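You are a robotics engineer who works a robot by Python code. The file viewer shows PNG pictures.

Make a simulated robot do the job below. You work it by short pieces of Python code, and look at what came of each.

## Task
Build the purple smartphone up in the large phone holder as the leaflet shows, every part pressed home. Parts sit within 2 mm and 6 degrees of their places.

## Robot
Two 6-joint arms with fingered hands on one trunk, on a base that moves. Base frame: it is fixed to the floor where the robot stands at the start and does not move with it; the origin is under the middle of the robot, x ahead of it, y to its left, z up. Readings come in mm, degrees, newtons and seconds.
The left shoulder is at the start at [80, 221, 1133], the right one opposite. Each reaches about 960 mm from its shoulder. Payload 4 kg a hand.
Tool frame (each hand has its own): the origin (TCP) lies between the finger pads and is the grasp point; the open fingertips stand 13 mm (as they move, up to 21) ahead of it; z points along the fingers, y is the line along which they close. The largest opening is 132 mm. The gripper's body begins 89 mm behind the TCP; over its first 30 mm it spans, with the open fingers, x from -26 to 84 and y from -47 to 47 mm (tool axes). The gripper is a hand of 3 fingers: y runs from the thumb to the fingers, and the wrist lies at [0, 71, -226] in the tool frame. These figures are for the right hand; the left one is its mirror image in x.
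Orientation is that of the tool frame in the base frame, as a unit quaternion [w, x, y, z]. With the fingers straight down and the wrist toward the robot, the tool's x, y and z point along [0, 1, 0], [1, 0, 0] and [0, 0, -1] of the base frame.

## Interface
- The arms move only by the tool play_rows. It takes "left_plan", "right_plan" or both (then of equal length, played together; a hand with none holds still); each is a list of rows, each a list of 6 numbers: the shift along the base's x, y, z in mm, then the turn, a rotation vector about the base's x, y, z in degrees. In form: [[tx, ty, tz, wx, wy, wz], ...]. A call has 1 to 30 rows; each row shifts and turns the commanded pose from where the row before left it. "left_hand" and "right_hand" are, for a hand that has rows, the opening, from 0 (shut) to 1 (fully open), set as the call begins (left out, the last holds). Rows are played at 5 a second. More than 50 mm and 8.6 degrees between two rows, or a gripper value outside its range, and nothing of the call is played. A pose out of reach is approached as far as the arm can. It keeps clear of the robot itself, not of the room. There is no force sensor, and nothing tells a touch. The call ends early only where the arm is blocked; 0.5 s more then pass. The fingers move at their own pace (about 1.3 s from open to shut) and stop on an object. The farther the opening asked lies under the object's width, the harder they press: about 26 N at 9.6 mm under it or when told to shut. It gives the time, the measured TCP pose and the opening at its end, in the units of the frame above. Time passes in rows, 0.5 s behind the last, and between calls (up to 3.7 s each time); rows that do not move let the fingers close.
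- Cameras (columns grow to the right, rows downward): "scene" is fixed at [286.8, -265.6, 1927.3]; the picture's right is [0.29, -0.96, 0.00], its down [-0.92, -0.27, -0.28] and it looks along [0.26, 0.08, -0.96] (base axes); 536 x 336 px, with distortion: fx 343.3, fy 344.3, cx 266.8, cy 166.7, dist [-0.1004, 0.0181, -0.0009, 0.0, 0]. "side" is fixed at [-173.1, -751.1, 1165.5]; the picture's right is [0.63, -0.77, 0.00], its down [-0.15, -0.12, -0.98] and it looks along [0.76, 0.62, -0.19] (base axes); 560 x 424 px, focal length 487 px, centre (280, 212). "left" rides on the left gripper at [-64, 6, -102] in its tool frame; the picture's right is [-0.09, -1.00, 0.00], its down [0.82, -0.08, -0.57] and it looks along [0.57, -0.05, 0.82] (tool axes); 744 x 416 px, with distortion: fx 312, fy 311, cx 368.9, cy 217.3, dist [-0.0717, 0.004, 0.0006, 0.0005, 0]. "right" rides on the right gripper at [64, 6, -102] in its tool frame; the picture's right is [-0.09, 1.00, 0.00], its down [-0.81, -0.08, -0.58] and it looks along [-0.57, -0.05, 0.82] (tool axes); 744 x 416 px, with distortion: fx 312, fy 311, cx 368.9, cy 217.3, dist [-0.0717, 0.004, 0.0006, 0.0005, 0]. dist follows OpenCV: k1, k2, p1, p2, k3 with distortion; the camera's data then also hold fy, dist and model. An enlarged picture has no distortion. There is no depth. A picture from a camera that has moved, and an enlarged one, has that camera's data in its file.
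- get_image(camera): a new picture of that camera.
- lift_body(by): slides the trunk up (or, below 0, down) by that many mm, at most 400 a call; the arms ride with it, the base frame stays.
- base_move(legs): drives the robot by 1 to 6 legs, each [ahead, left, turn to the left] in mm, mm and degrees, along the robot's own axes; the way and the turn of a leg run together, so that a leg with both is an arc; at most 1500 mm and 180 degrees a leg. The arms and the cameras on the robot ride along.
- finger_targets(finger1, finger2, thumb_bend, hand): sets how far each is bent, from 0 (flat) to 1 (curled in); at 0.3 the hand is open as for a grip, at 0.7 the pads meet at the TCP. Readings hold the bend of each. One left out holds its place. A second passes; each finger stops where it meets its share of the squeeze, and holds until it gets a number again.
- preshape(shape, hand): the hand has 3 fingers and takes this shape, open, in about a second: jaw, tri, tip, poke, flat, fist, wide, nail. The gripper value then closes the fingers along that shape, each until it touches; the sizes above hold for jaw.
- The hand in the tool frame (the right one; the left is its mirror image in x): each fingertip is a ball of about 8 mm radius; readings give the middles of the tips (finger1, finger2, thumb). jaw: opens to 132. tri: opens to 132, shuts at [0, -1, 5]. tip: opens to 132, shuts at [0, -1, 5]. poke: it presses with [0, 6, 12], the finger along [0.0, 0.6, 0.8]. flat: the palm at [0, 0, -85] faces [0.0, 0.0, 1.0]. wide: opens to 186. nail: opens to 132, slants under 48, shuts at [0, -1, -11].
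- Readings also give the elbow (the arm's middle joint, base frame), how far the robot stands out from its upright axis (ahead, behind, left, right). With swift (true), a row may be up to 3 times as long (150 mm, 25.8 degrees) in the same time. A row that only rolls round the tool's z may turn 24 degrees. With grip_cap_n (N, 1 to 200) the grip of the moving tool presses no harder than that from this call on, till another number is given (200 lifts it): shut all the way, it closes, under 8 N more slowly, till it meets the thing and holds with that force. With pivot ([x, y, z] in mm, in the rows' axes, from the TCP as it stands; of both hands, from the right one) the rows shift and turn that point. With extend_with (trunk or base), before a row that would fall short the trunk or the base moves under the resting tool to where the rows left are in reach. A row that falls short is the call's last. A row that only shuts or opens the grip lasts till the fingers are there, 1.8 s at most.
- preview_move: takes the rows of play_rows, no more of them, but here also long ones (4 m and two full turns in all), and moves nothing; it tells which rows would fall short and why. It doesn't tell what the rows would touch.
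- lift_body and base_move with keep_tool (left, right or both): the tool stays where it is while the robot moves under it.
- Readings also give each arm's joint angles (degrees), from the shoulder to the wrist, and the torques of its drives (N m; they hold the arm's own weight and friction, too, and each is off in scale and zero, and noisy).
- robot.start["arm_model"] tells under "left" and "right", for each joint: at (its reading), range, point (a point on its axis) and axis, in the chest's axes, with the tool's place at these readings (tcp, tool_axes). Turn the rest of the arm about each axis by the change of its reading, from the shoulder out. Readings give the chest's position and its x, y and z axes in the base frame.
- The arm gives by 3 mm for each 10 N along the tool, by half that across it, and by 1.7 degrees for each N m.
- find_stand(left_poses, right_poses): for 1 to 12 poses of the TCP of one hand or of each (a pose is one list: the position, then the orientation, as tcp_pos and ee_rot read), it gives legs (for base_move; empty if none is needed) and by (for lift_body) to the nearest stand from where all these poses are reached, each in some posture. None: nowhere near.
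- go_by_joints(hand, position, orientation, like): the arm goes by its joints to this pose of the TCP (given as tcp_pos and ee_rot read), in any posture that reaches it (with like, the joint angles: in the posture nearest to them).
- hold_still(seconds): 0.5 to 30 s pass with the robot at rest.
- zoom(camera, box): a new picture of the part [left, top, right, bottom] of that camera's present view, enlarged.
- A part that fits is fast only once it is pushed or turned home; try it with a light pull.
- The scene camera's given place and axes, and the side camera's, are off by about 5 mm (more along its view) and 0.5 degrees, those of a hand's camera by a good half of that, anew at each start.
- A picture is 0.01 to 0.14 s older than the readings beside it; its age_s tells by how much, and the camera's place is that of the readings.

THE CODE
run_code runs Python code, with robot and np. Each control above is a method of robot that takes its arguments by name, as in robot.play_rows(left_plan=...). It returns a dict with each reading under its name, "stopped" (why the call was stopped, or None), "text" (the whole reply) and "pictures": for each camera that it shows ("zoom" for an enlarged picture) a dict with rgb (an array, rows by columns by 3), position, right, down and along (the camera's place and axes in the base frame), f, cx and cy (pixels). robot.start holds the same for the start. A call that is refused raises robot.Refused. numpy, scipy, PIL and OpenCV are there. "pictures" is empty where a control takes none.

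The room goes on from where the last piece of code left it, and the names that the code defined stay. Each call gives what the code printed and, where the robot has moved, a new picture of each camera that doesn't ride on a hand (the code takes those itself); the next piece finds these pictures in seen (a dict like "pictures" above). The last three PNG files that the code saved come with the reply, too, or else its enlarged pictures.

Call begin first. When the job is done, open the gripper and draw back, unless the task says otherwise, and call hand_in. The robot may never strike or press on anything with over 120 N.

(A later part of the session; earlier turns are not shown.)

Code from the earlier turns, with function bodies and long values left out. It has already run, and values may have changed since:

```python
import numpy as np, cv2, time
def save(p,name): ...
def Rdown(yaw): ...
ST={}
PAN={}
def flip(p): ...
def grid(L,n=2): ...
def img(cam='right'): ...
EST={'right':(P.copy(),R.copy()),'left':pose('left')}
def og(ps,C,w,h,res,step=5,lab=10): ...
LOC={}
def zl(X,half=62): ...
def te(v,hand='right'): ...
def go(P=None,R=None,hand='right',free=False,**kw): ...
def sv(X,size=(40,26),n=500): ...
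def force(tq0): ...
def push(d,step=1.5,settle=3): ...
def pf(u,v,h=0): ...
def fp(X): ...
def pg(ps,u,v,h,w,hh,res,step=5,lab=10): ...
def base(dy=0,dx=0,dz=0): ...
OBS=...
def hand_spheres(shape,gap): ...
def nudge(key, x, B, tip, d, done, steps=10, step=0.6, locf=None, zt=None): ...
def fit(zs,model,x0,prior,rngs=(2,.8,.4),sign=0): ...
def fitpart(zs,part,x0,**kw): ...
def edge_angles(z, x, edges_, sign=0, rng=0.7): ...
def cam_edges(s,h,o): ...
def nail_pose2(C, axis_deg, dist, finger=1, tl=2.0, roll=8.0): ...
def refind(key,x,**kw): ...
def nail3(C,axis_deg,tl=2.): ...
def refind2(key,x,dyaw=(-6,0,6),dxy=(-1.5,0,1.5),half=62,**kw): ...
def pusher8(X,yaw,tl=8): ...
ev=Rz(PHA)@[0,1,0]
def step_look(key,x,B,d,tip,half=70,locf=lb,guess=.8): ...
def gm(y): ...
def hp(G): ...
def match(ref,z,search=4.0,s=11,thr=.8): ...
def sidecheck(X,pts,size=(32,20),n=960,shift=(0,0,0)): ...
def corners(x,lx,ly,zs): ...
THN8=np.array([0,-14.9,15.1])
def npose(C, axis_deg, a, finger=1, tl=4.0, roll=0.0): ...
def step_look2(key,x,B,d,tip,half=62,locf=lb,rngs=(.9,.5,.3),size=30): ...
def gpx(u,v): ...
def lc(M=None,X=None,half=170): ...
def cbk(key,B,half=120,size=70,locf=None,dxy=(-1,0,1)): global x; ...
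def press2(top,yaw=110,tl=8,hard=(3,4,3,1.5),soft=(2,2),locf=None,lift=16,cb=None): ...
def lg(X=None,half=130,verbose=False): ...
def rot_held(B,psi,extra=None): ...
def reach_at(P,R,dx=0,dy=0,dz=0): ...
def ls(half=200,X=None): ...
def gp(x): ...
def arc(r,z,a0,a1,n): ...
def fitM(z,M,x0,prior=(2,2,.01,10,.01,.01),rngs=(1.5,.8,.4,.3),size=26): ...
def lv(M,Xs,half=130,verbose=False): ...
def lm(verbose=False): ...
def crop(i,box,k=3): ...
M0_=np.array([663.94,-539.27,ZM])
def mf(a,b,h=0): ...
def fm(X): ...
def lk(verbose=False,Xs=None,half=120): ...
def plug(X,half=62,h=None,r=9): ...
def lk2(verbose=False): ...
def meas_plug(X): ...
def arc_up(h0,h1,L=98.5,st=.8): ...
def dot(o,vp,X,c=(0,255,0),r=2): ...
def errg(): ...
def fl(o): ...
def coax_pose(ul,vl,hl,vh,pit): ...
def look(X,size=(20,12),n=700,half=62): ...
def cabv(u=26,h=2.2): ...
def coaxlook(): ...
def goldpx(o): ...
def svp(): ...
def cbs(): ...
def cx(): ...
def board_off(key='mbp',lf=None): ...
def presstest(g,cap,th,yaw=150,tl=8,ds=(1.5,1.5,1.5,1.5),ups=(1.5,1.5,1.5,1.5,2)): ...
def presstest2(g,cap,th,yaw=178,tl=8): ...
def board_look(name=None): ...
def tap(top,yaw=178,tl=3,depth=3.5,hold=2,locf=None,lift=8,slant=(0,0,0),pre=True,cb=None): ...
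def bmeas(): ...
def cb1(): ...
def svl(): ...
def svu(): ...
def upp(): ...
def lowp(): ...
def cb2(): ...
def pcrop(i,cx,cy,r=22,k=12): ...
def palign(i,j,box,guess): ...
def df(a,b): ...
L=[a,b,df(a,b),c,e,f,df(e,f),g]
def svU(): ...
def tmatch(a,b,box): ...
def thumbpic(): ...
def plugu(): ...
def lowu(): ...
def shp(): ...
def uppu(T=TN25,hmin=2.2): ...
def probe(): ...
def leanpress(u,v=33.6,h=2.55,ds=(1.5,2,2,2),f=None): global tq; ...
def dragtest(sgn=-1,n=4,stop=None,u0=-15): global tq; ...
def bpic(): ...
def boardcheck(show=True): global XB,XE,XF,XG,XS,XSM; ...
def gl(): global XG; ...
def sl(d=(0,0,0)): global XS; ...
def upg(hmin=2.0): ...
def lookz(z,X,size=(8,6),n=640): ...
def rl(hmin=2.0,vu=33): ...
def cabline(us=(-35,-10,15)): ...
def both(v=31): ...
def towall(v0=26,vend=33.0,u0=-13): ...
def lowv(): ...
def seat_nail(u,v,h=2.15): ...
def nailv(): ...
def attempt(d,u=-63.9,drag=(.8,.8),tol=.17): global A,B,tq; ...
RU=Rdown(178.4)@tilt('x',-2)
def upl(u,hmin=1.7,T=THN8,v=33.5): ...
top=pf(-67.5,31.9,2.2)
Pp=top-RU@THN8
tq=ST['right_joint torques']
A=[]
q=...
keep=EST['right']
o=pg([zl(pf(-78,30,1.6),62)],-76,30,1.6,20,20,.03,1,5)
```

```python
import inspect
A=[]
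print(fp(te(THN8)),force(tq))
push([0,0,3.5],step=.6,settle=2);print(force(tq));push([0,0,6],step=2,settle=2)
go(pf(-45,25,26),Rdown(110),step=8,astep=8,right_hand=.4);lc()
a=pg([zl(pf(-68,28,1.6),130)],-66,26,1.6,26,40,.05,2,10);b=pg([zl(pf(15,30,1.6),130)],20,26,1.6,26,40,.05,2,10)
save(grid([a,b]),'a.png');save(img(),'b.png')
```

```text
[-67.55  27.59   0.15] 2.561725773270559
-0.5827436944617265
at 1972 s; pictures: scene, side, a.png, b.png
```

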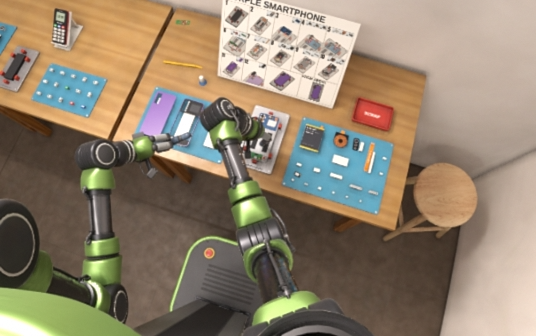

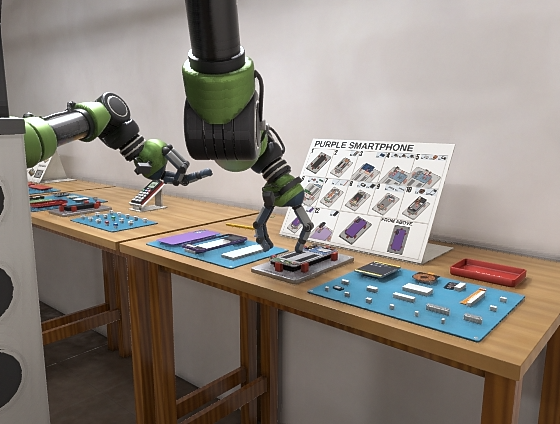

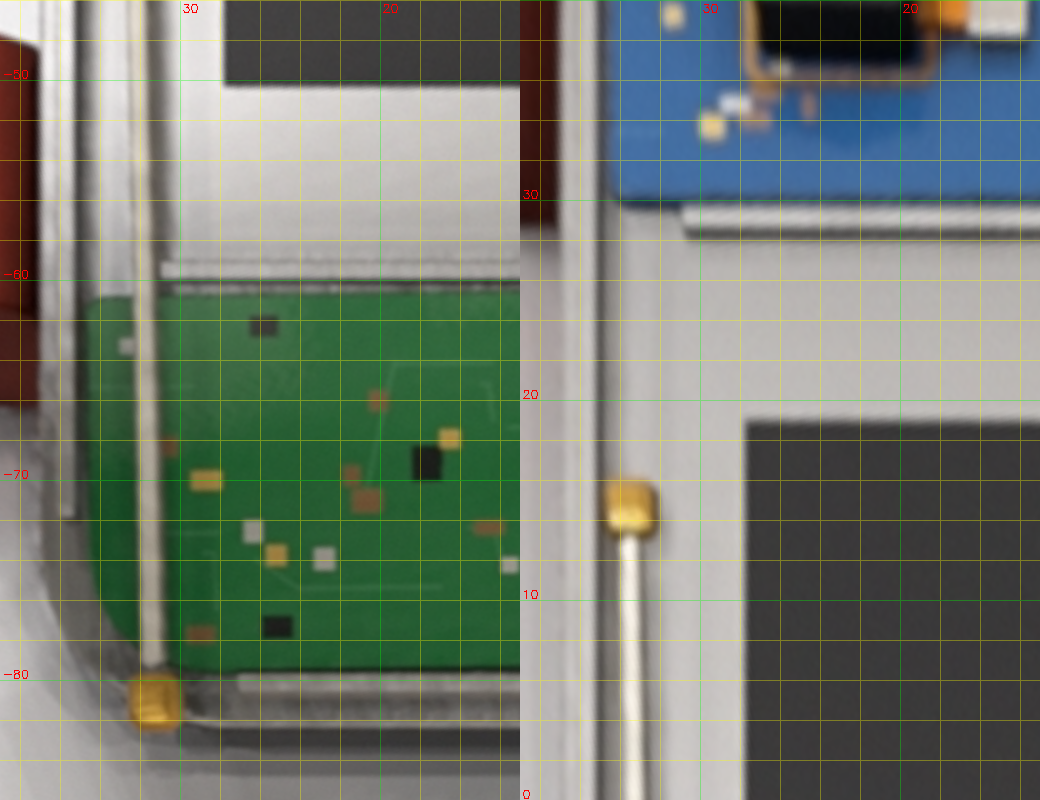

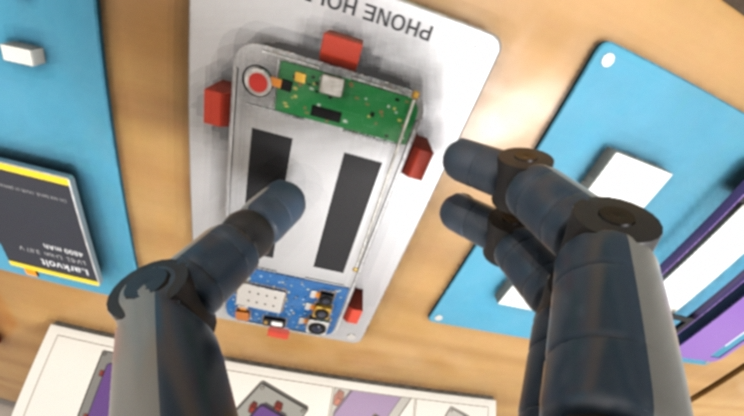

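```python
print(PAN[7].shape)
save(cv2.resize(PAN[7],None,fx=2,fy=2,interpolation=cv2.INTER_CUBIC),'a.png');save(cv2.resize(PAN[8],None,fx=2,fy=2,interpolation=cv2.INTER_CUBIC),'b.png');save(cv2.resize(PAN[9],None,fx=2,fy=2,interpolation=cv2.INTER_CUBIC),'c.png')
```

```text
(863, 863, 3)
at 1972 s; pictures: a.png, b.png, c.png
```

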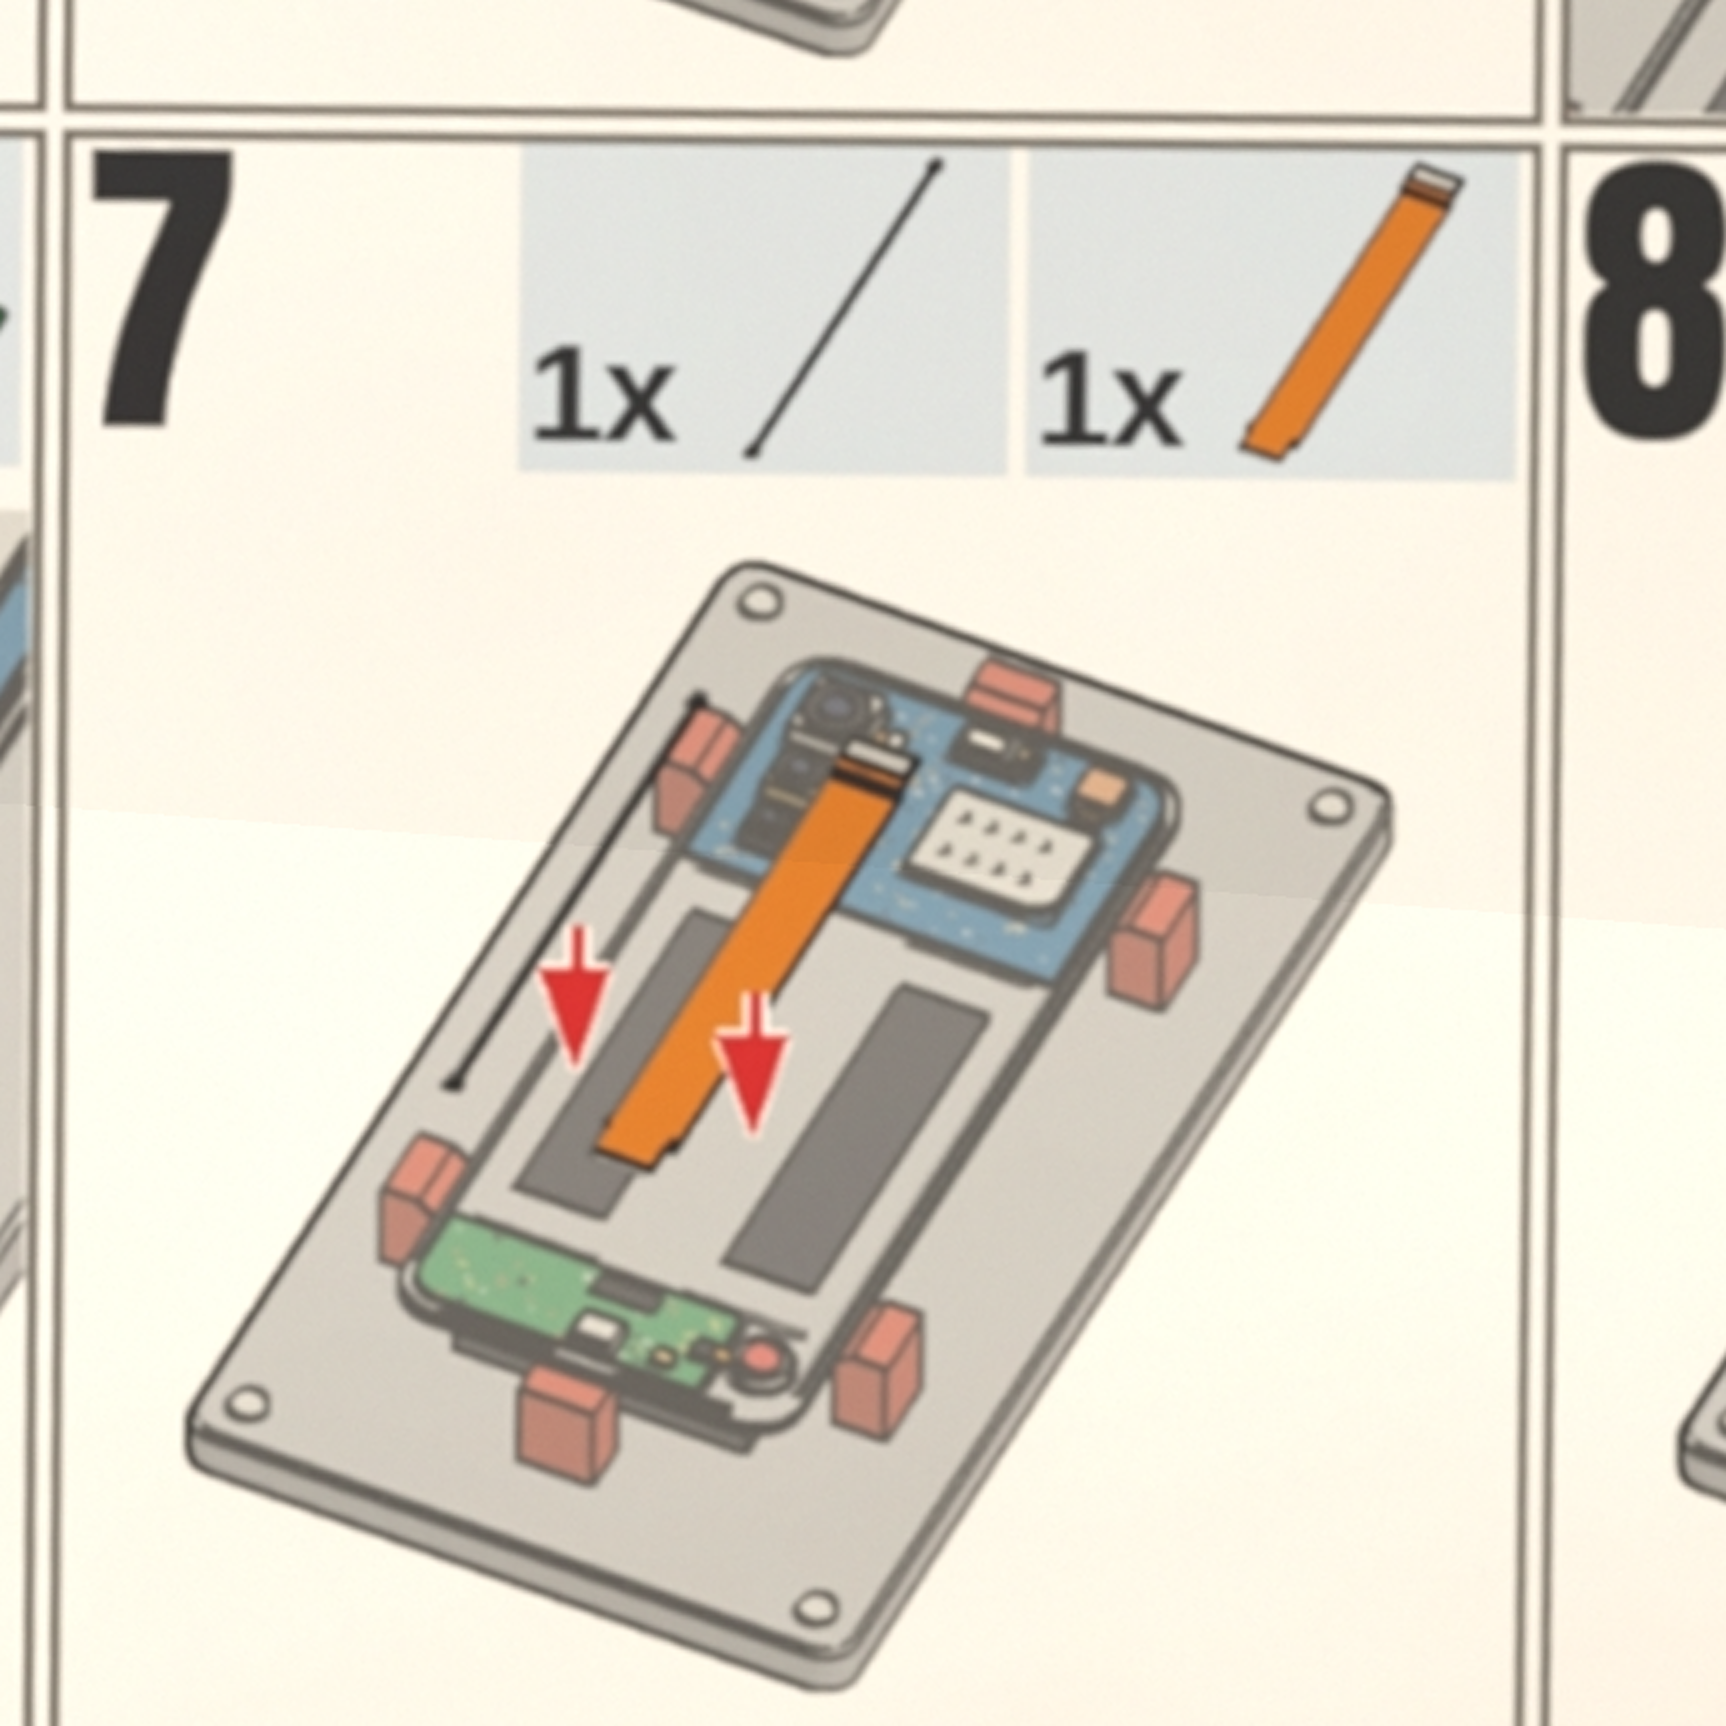

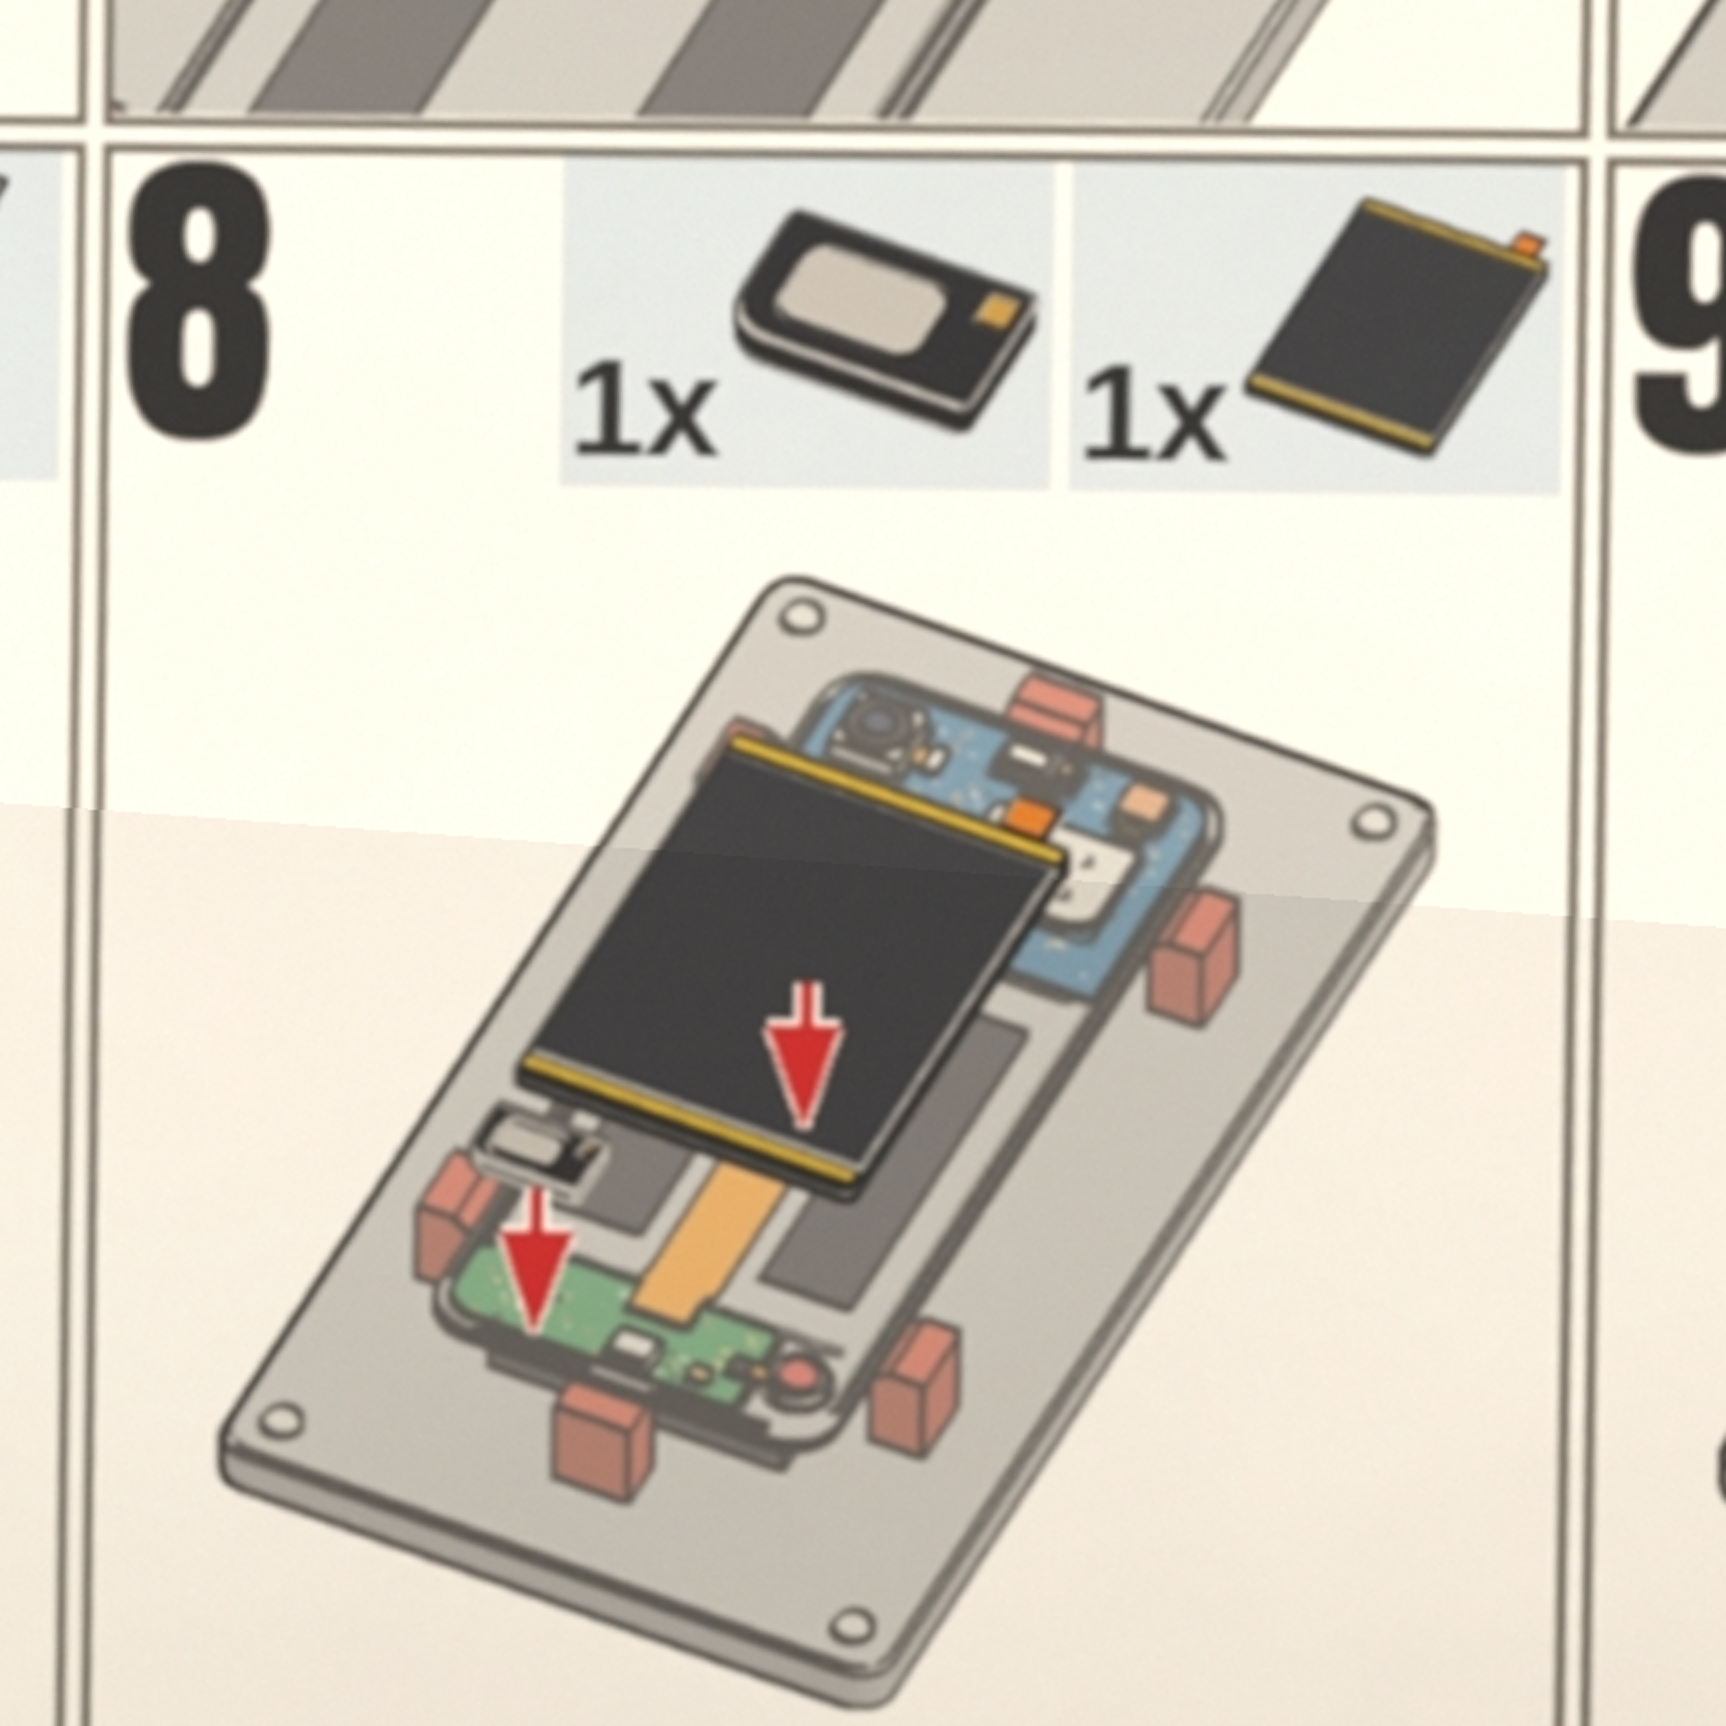

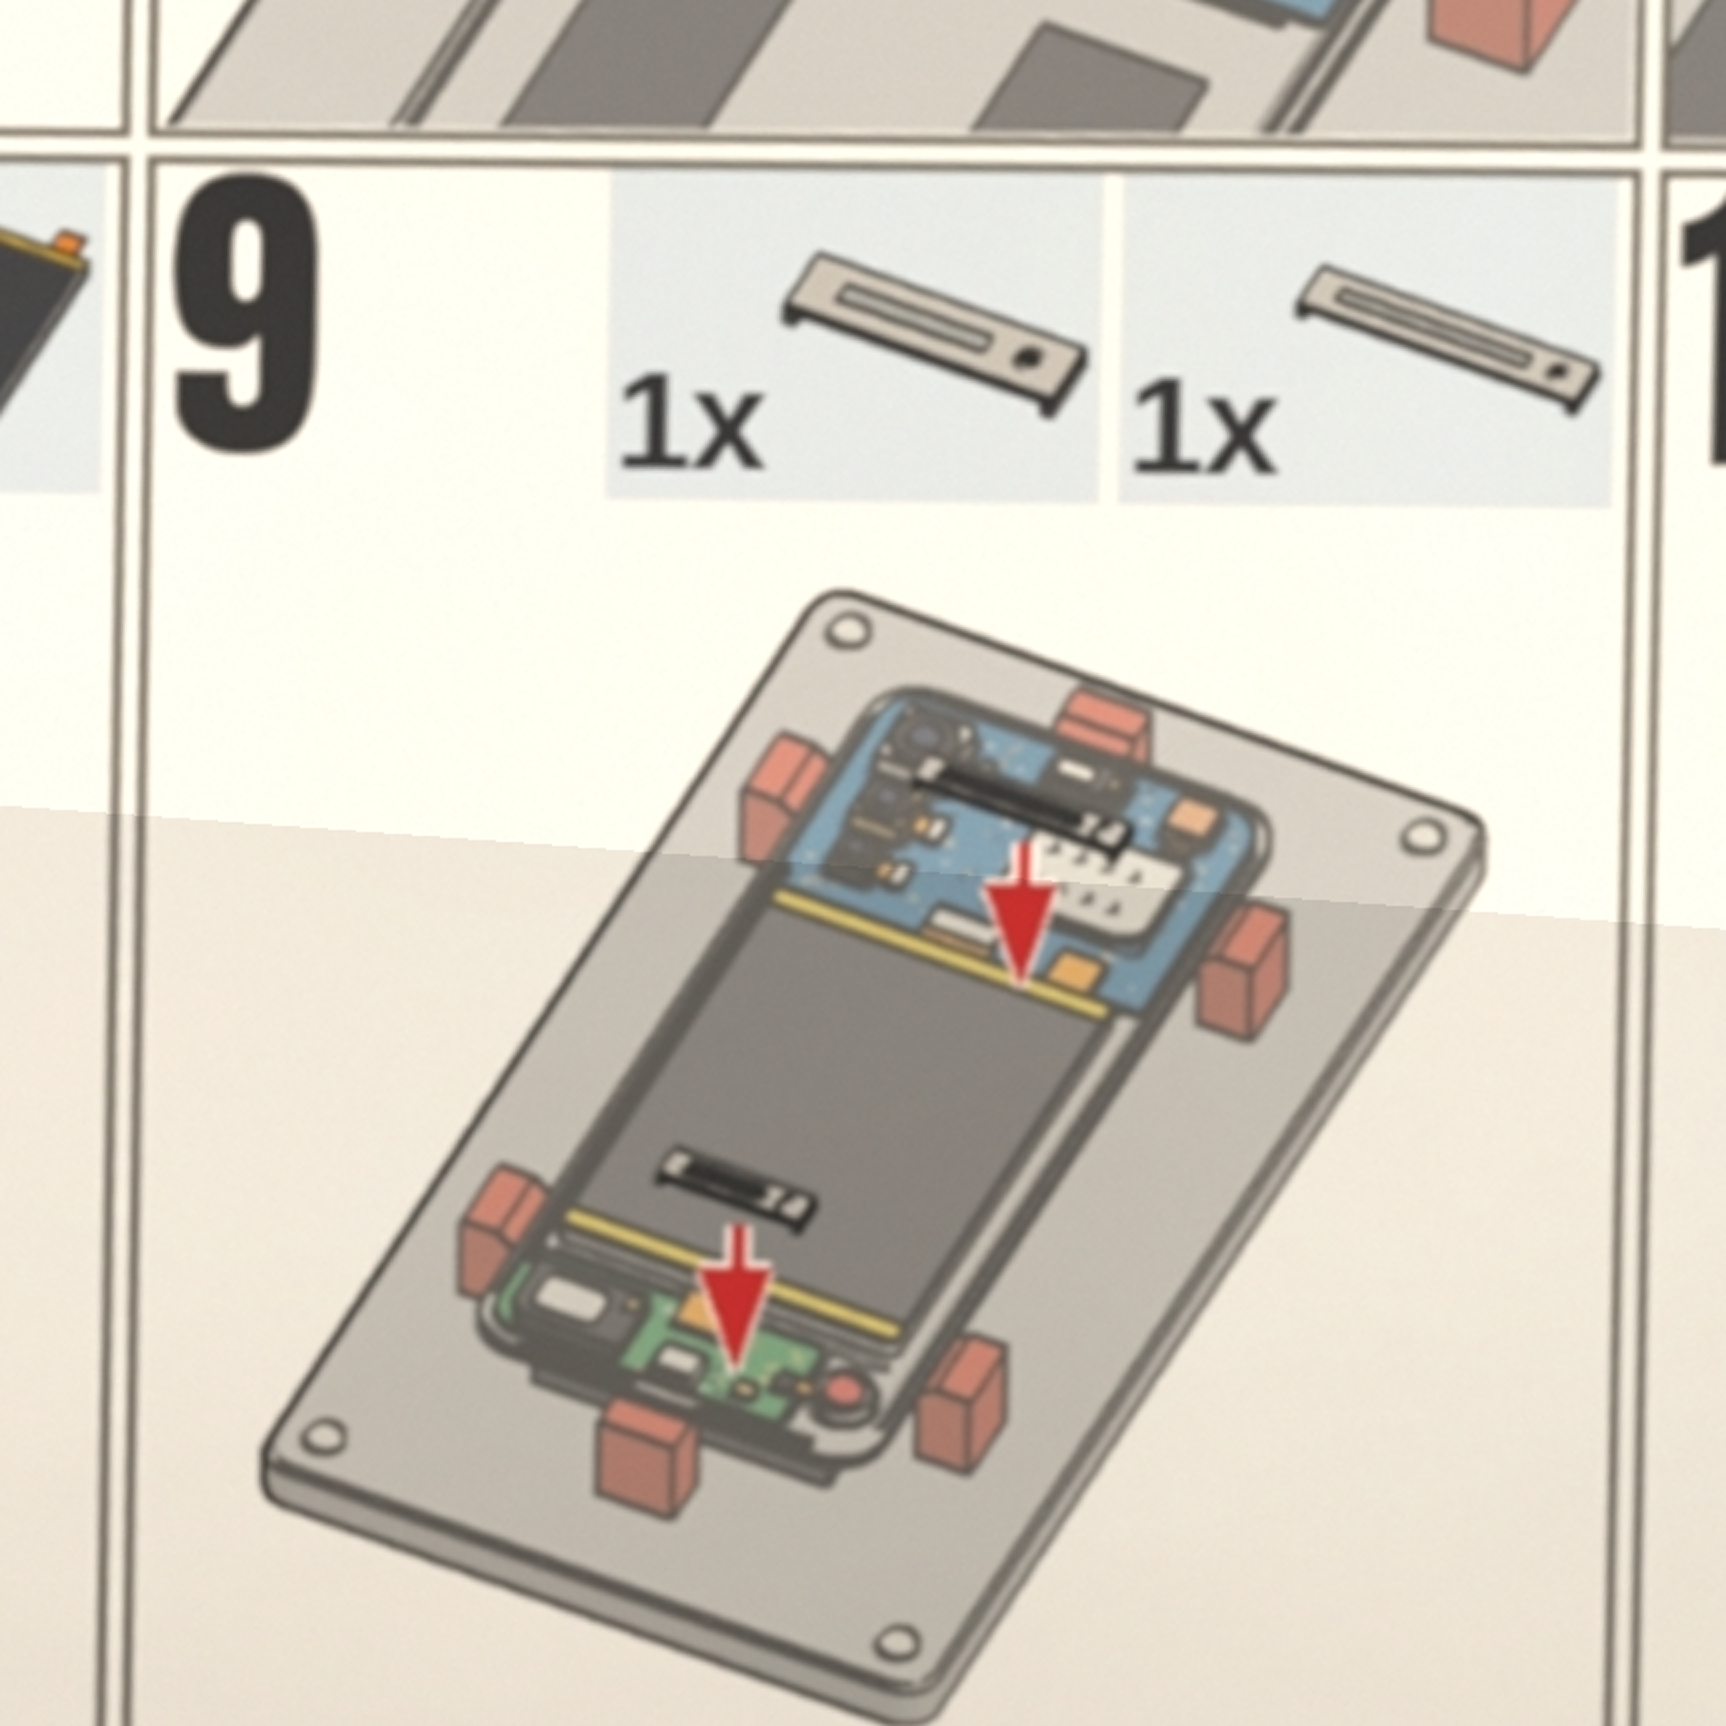

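```python
import linecache, re
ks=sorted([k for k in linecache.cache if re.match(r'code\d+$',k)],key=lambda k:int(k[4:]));print(len(ks),ks[-3:])
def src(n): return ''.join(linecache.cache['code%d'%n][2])
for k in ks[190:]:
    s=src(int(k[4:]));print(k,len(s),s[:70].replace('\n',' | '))
```

```text
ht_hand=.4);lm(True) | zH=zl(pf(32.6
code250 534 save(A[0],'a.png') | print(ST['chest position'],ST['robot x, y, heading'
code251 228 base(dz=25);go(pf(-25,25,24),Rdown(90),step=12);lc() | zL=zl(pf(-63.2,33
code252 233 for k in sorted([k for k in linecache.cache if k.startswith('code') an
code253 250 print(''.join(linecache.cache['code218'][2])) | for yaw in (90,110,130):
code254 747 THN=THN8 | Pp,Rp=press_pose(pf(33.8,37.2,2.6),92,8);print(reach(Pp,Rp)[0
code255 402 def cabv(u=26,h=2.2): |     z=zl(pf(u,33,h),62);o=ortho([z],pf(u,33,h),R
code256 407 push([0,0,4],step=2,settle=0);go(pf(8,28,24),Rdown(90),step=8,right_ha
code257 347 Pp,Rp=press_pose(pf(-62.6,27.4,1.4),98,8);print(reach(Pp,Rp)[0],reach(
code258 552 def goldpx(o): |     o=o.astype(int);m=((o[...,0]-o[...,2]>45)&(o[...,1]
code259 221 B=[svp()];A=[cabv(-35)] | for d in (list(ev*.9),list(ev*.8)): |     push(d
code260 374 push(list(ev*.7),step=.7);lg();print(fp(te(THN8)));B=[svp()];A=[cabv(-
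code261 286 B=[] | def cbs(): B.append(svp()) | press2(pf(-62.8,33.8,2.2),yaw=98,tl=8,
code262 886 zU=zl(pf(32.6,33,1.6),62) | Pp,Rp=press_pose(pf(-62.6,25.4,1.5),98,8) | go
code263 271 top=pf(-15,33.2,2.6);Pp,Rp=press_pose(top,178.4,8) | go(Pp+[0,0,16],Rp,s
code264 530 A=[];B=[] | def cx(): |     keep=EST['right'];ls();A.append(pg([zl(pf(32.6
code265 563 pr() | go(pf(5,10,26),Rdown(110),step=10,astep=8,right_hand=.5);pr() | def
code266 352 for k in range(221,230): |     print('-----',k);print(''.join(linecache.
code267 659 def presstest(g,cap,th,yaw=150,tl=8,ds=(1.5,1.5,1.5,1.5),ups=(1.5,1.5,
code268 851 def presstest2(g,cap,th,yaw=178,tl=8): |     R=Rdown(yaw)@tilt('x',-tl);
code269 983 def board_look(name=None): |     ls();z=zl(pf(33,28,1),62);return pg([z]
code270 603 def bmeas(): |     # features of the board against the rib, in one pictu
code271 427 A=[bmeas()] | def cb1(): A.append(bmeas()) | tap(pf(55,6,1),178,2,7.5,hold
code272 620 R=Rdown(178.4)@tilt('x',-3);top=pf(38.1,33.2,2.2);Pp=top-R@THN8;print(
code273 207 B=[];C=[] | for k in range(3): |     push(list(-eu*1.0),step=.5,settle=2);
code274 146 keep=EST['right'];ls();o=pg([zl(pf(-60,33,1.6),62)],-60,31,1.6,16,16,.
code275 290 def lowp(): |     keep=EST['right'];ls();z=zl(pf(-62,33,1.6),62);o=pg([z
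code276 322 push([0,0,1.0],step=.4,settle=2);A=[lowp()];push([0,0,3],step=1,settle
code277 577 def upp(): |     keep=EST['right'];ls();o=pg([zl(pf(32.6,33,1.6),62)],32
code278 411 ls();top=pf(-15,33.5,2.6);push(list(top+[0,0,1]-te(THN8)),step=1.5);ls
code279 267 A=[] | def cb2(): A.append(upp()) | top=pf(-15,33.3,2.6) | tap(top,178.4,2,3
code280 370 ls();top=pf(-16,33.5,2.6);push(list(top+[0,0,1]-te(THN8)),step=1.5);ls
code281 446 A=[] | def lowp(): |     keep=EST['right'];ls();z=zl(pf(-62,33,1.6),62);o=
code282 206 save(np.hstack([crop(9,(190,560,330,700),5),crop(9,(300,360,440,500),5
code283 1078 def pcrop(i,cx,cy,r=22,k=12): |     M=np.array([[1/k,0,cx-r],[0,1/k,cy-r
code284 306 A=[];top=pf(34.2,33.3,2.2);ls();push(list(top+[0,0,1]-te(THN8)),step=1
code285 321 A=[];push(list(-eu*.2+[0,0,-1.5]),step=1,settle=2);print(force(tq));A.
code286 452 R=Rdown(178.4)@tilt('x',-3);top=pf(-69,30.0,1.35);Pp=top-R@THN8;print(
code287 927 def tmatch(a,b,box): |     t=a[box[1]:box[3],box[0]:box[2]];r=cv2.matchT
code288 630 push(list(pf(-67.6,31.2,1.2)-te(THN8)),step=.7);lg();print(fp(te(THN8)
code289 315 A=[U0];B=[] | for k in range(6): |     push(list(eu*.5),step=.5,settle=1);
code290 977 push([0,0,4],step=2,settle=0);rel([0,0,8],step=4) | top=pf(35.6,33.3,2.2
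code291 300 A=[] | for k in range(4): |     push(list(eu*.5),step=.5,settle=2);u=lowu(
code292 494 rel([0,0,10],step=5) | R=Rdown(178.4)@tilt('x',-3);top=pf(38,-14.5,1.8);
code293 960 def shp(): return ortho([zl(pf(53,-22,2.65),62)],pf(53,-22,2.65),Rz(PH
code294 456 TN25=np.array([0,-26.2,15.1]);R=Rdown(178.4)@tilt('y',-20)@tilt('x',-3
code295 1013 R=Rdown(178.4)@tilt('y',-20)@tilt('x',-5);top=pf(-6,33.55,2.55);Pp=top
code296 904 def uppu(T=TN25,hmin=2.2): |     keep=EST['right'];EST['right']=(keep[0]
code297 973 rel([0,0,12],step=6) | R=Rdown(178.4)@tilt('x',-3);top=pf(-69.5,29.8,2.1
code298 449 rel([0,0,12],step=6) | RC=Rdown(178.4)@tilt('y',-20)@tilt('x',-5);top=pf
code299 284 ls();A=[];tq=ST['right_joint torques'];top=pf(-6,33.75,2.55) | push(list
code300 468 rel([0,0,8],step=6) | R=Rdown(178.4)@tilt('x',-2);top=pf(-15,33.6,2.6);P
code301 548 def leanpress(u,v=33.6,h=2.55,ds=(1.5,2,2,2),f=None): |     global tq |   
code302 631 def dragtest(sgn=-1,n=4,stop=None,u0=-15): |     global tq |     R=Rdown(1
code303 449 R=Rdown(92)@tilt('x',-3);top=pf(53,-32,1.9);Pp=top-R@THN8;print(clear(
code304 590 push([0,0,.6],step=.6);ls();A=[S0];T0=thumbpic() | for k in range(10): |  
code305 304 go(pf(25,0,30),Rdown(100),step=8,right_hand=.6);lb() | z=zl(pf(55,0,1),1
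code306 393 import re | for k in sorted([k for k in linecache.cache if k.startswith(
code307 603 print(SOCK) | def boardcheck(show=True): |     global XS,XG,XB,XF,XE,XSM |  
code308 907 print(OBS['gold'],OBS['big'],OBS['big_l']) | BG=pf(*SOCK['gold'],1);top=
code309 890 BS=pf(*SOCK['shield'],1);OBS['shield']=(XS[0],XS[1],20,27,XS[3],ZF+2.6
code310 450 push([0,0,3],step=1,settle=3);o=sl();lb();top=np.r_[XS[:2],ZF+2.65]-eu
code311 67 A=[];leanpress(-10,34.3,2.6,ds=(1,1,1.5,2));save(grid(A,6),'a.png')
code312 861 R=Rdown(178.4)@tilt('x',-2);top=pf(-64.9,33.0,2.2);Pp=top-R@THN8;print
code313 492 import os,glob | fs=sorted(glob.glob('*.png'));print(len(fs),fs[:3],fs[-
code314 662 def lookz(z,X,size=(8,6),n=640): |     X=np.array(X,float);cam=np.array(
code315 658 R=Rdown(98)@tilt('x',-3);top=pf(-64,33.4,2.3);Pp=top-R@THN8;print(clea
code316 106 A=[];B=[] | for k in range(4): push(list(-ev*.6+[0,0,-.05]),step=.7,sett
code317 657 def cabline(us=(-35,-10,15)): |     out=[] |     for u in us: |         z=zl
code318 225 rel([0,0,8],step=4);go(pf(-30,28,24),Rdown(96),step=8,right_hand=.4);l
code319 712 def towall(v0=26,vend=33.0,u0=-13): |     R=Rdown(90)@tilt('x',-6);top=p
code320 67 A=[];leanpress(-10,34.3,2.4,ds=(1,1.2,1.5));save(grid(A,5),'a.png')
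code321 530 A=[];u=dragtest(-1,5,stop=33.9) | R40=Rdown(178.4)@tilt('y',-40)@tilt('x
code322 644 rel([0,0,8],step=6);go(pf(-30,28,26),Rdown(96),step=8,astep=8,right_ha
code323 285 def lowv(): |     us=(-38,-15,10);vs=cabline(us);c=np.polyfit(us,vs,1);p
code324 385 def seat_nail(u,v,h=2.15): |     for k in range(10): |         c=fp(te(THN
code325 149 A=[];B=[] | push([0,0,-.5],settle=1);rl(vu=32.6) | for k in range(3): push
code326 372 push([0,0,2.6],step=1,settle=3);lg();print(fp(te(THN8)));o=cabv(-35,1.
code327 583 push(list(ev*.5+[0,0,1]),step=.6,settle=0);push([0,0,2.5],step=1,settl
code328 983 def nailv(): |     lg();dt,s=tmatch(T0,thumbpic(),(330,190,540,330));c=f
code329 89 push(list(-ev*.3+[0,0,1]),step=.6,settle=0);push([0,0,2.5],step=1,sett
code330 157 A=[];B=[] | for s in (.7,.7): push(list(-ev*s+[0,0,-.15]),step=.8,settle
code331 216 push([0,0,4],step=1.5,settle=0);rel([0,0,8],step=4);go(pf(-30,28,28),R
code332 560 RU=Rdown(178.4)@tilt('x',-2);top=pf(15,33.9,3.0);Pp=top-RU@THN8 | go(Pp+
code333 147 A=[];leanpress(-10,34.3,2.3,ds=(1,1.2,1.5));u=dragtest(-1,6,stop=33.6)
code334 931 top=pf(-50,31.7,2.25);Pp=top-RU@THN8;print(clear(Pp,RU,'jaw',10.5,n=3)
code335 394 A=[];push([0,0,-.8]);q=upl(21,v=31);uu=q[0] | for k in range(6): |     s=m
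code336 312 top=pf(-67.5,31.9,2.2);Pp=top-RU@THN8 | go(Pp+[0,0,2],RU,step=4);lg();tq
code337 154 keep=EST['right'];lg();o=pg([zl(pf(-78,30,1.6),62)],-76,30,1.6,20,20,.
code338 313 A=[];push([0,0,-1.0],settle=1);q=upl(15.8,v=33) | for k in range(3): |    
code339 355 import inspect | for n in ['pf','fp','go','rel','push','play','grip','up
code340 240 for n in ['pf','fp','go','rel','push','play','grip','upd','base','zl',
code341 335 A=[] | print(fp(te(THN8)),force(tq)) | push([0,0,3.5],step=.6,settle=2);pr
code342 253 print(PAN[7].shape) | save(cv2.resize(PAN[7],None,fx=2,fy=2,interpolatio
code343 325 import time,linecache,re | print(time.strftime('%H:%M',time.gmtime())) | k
at 1972 s; pictures: none, as the robot has not moved
```

```python
go([650,-250,965],Rdown(95),step=25);base(dz=-55)
print(M0_,ST['left_tcp_pos'])
go([735,-492,900],Rdown(80),step=25,right_hand=.5)
try: lk(True)
except Exception as e: print(e)
save(flip(LOC['p']),'a.png')
z=zl([712,-492,845],250);save(og([z],[712,-485,845.5],70,130,.12),'b.png')
for k in ('flex','p_flex','lens','p_lens','p_cx1','p_cx2'): print(k,np.round(OBS[k],1))
```

```text
chest [ 113.6 -118.5 1441.8]
[ 663.94 -539.27  844.3 ] [550.6, 43.9, 990.9]
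loc_edges [-0.07 -0.64 -1.58 -0.01 -0.   -0.01] (118, 190, 0.038)
flex [ 712.  -492.   105.    13.    -2.3  845. ]
p_flex [ 692.2 -502.3   74.3    6.8   -1.6  852.3]
lens [ 742.3 -439.3   44.    20.     3.5  846.3]
p_lens [ 738.  -458.    33.    11.3   -1.6  852.3]
p_cx1 [ 718.1 -540.8    5.6   11.2   -1.6  852.3]
p_cx2 [ 663.9 -539.3    5.7   11.3   -1.6  852.3]
at 1980 s; pictures: scene, side, a.png, b.png
```

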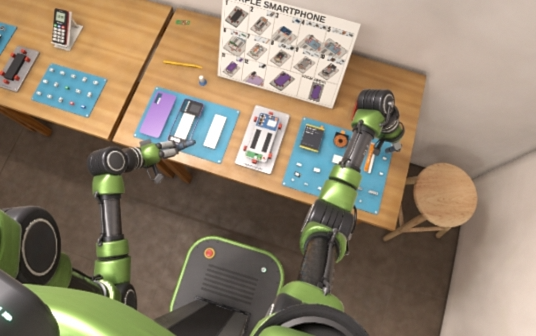

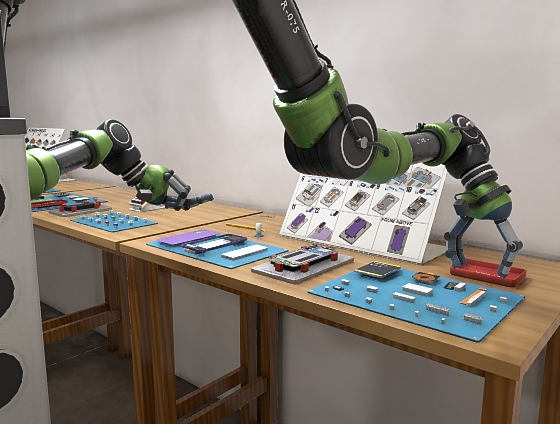

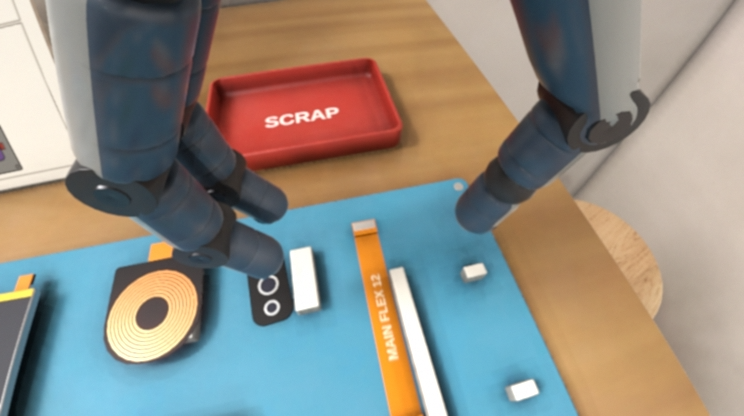

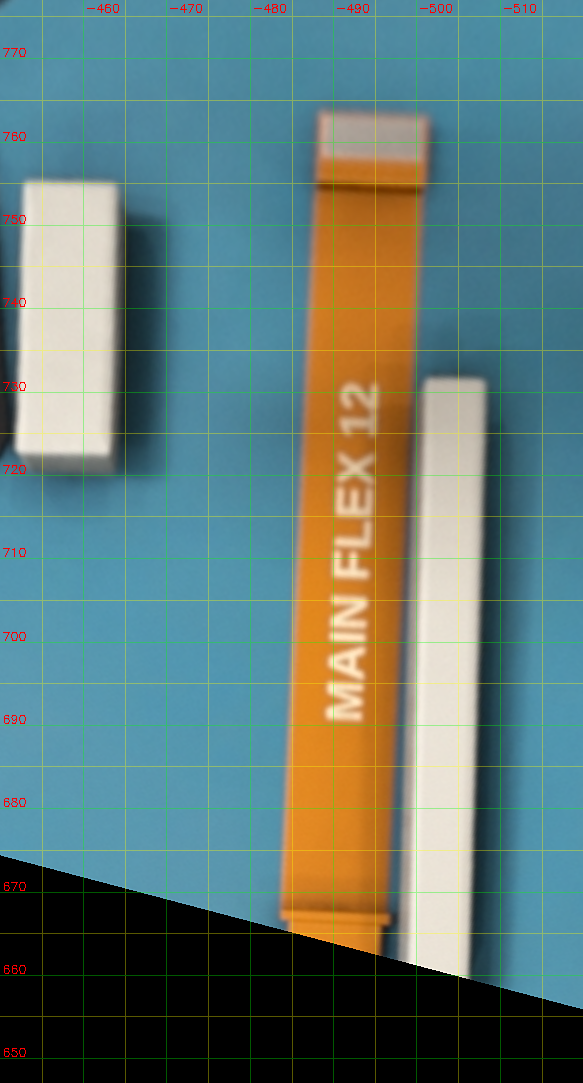

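```python
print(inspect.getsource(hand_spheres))
L=[int(k[4:]) for k in ks if 'npose(' in src(int(k[4:]))];print(L)
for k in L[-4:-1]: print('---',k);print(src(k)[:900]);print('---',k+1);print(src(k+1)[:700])
```

```text
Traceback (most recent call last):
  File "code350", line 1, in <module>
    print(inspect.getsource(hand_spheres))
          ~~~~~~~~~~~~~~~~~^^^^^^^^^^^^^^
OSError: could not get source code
at 1980 s; pictures: none, as the robot has not moved
```

```python
go([752,-494,872],Rdown(76),step=10,right_hand=.4)
def lk3(verbose=False): return lk(verbose,[mf(54,38,5),mf(75,75,5)],120)
lk3(True)
z=zl([759,-494,846],62);a=og([z],[758,-494.5,846.6],22,20,.03,1,5)
b=look([758,-494.5,846],(22,20),733)
save(np.hstack([a[:666],b[:666]]),'a.png');save(np.vstack([sv([758,-495,846],(26,12),1000),sv([663,-491,846],(26,12),1000)]),'b.png');save(flip(LOC['p']),'c.png')
```

```text
loc_edges [ 0.14  0.4   0.94 -0.    0.01  0.01] (73, 190, 0.02)
at 1981 s; pictures: scene, side, a.png, b.png, c.png
```

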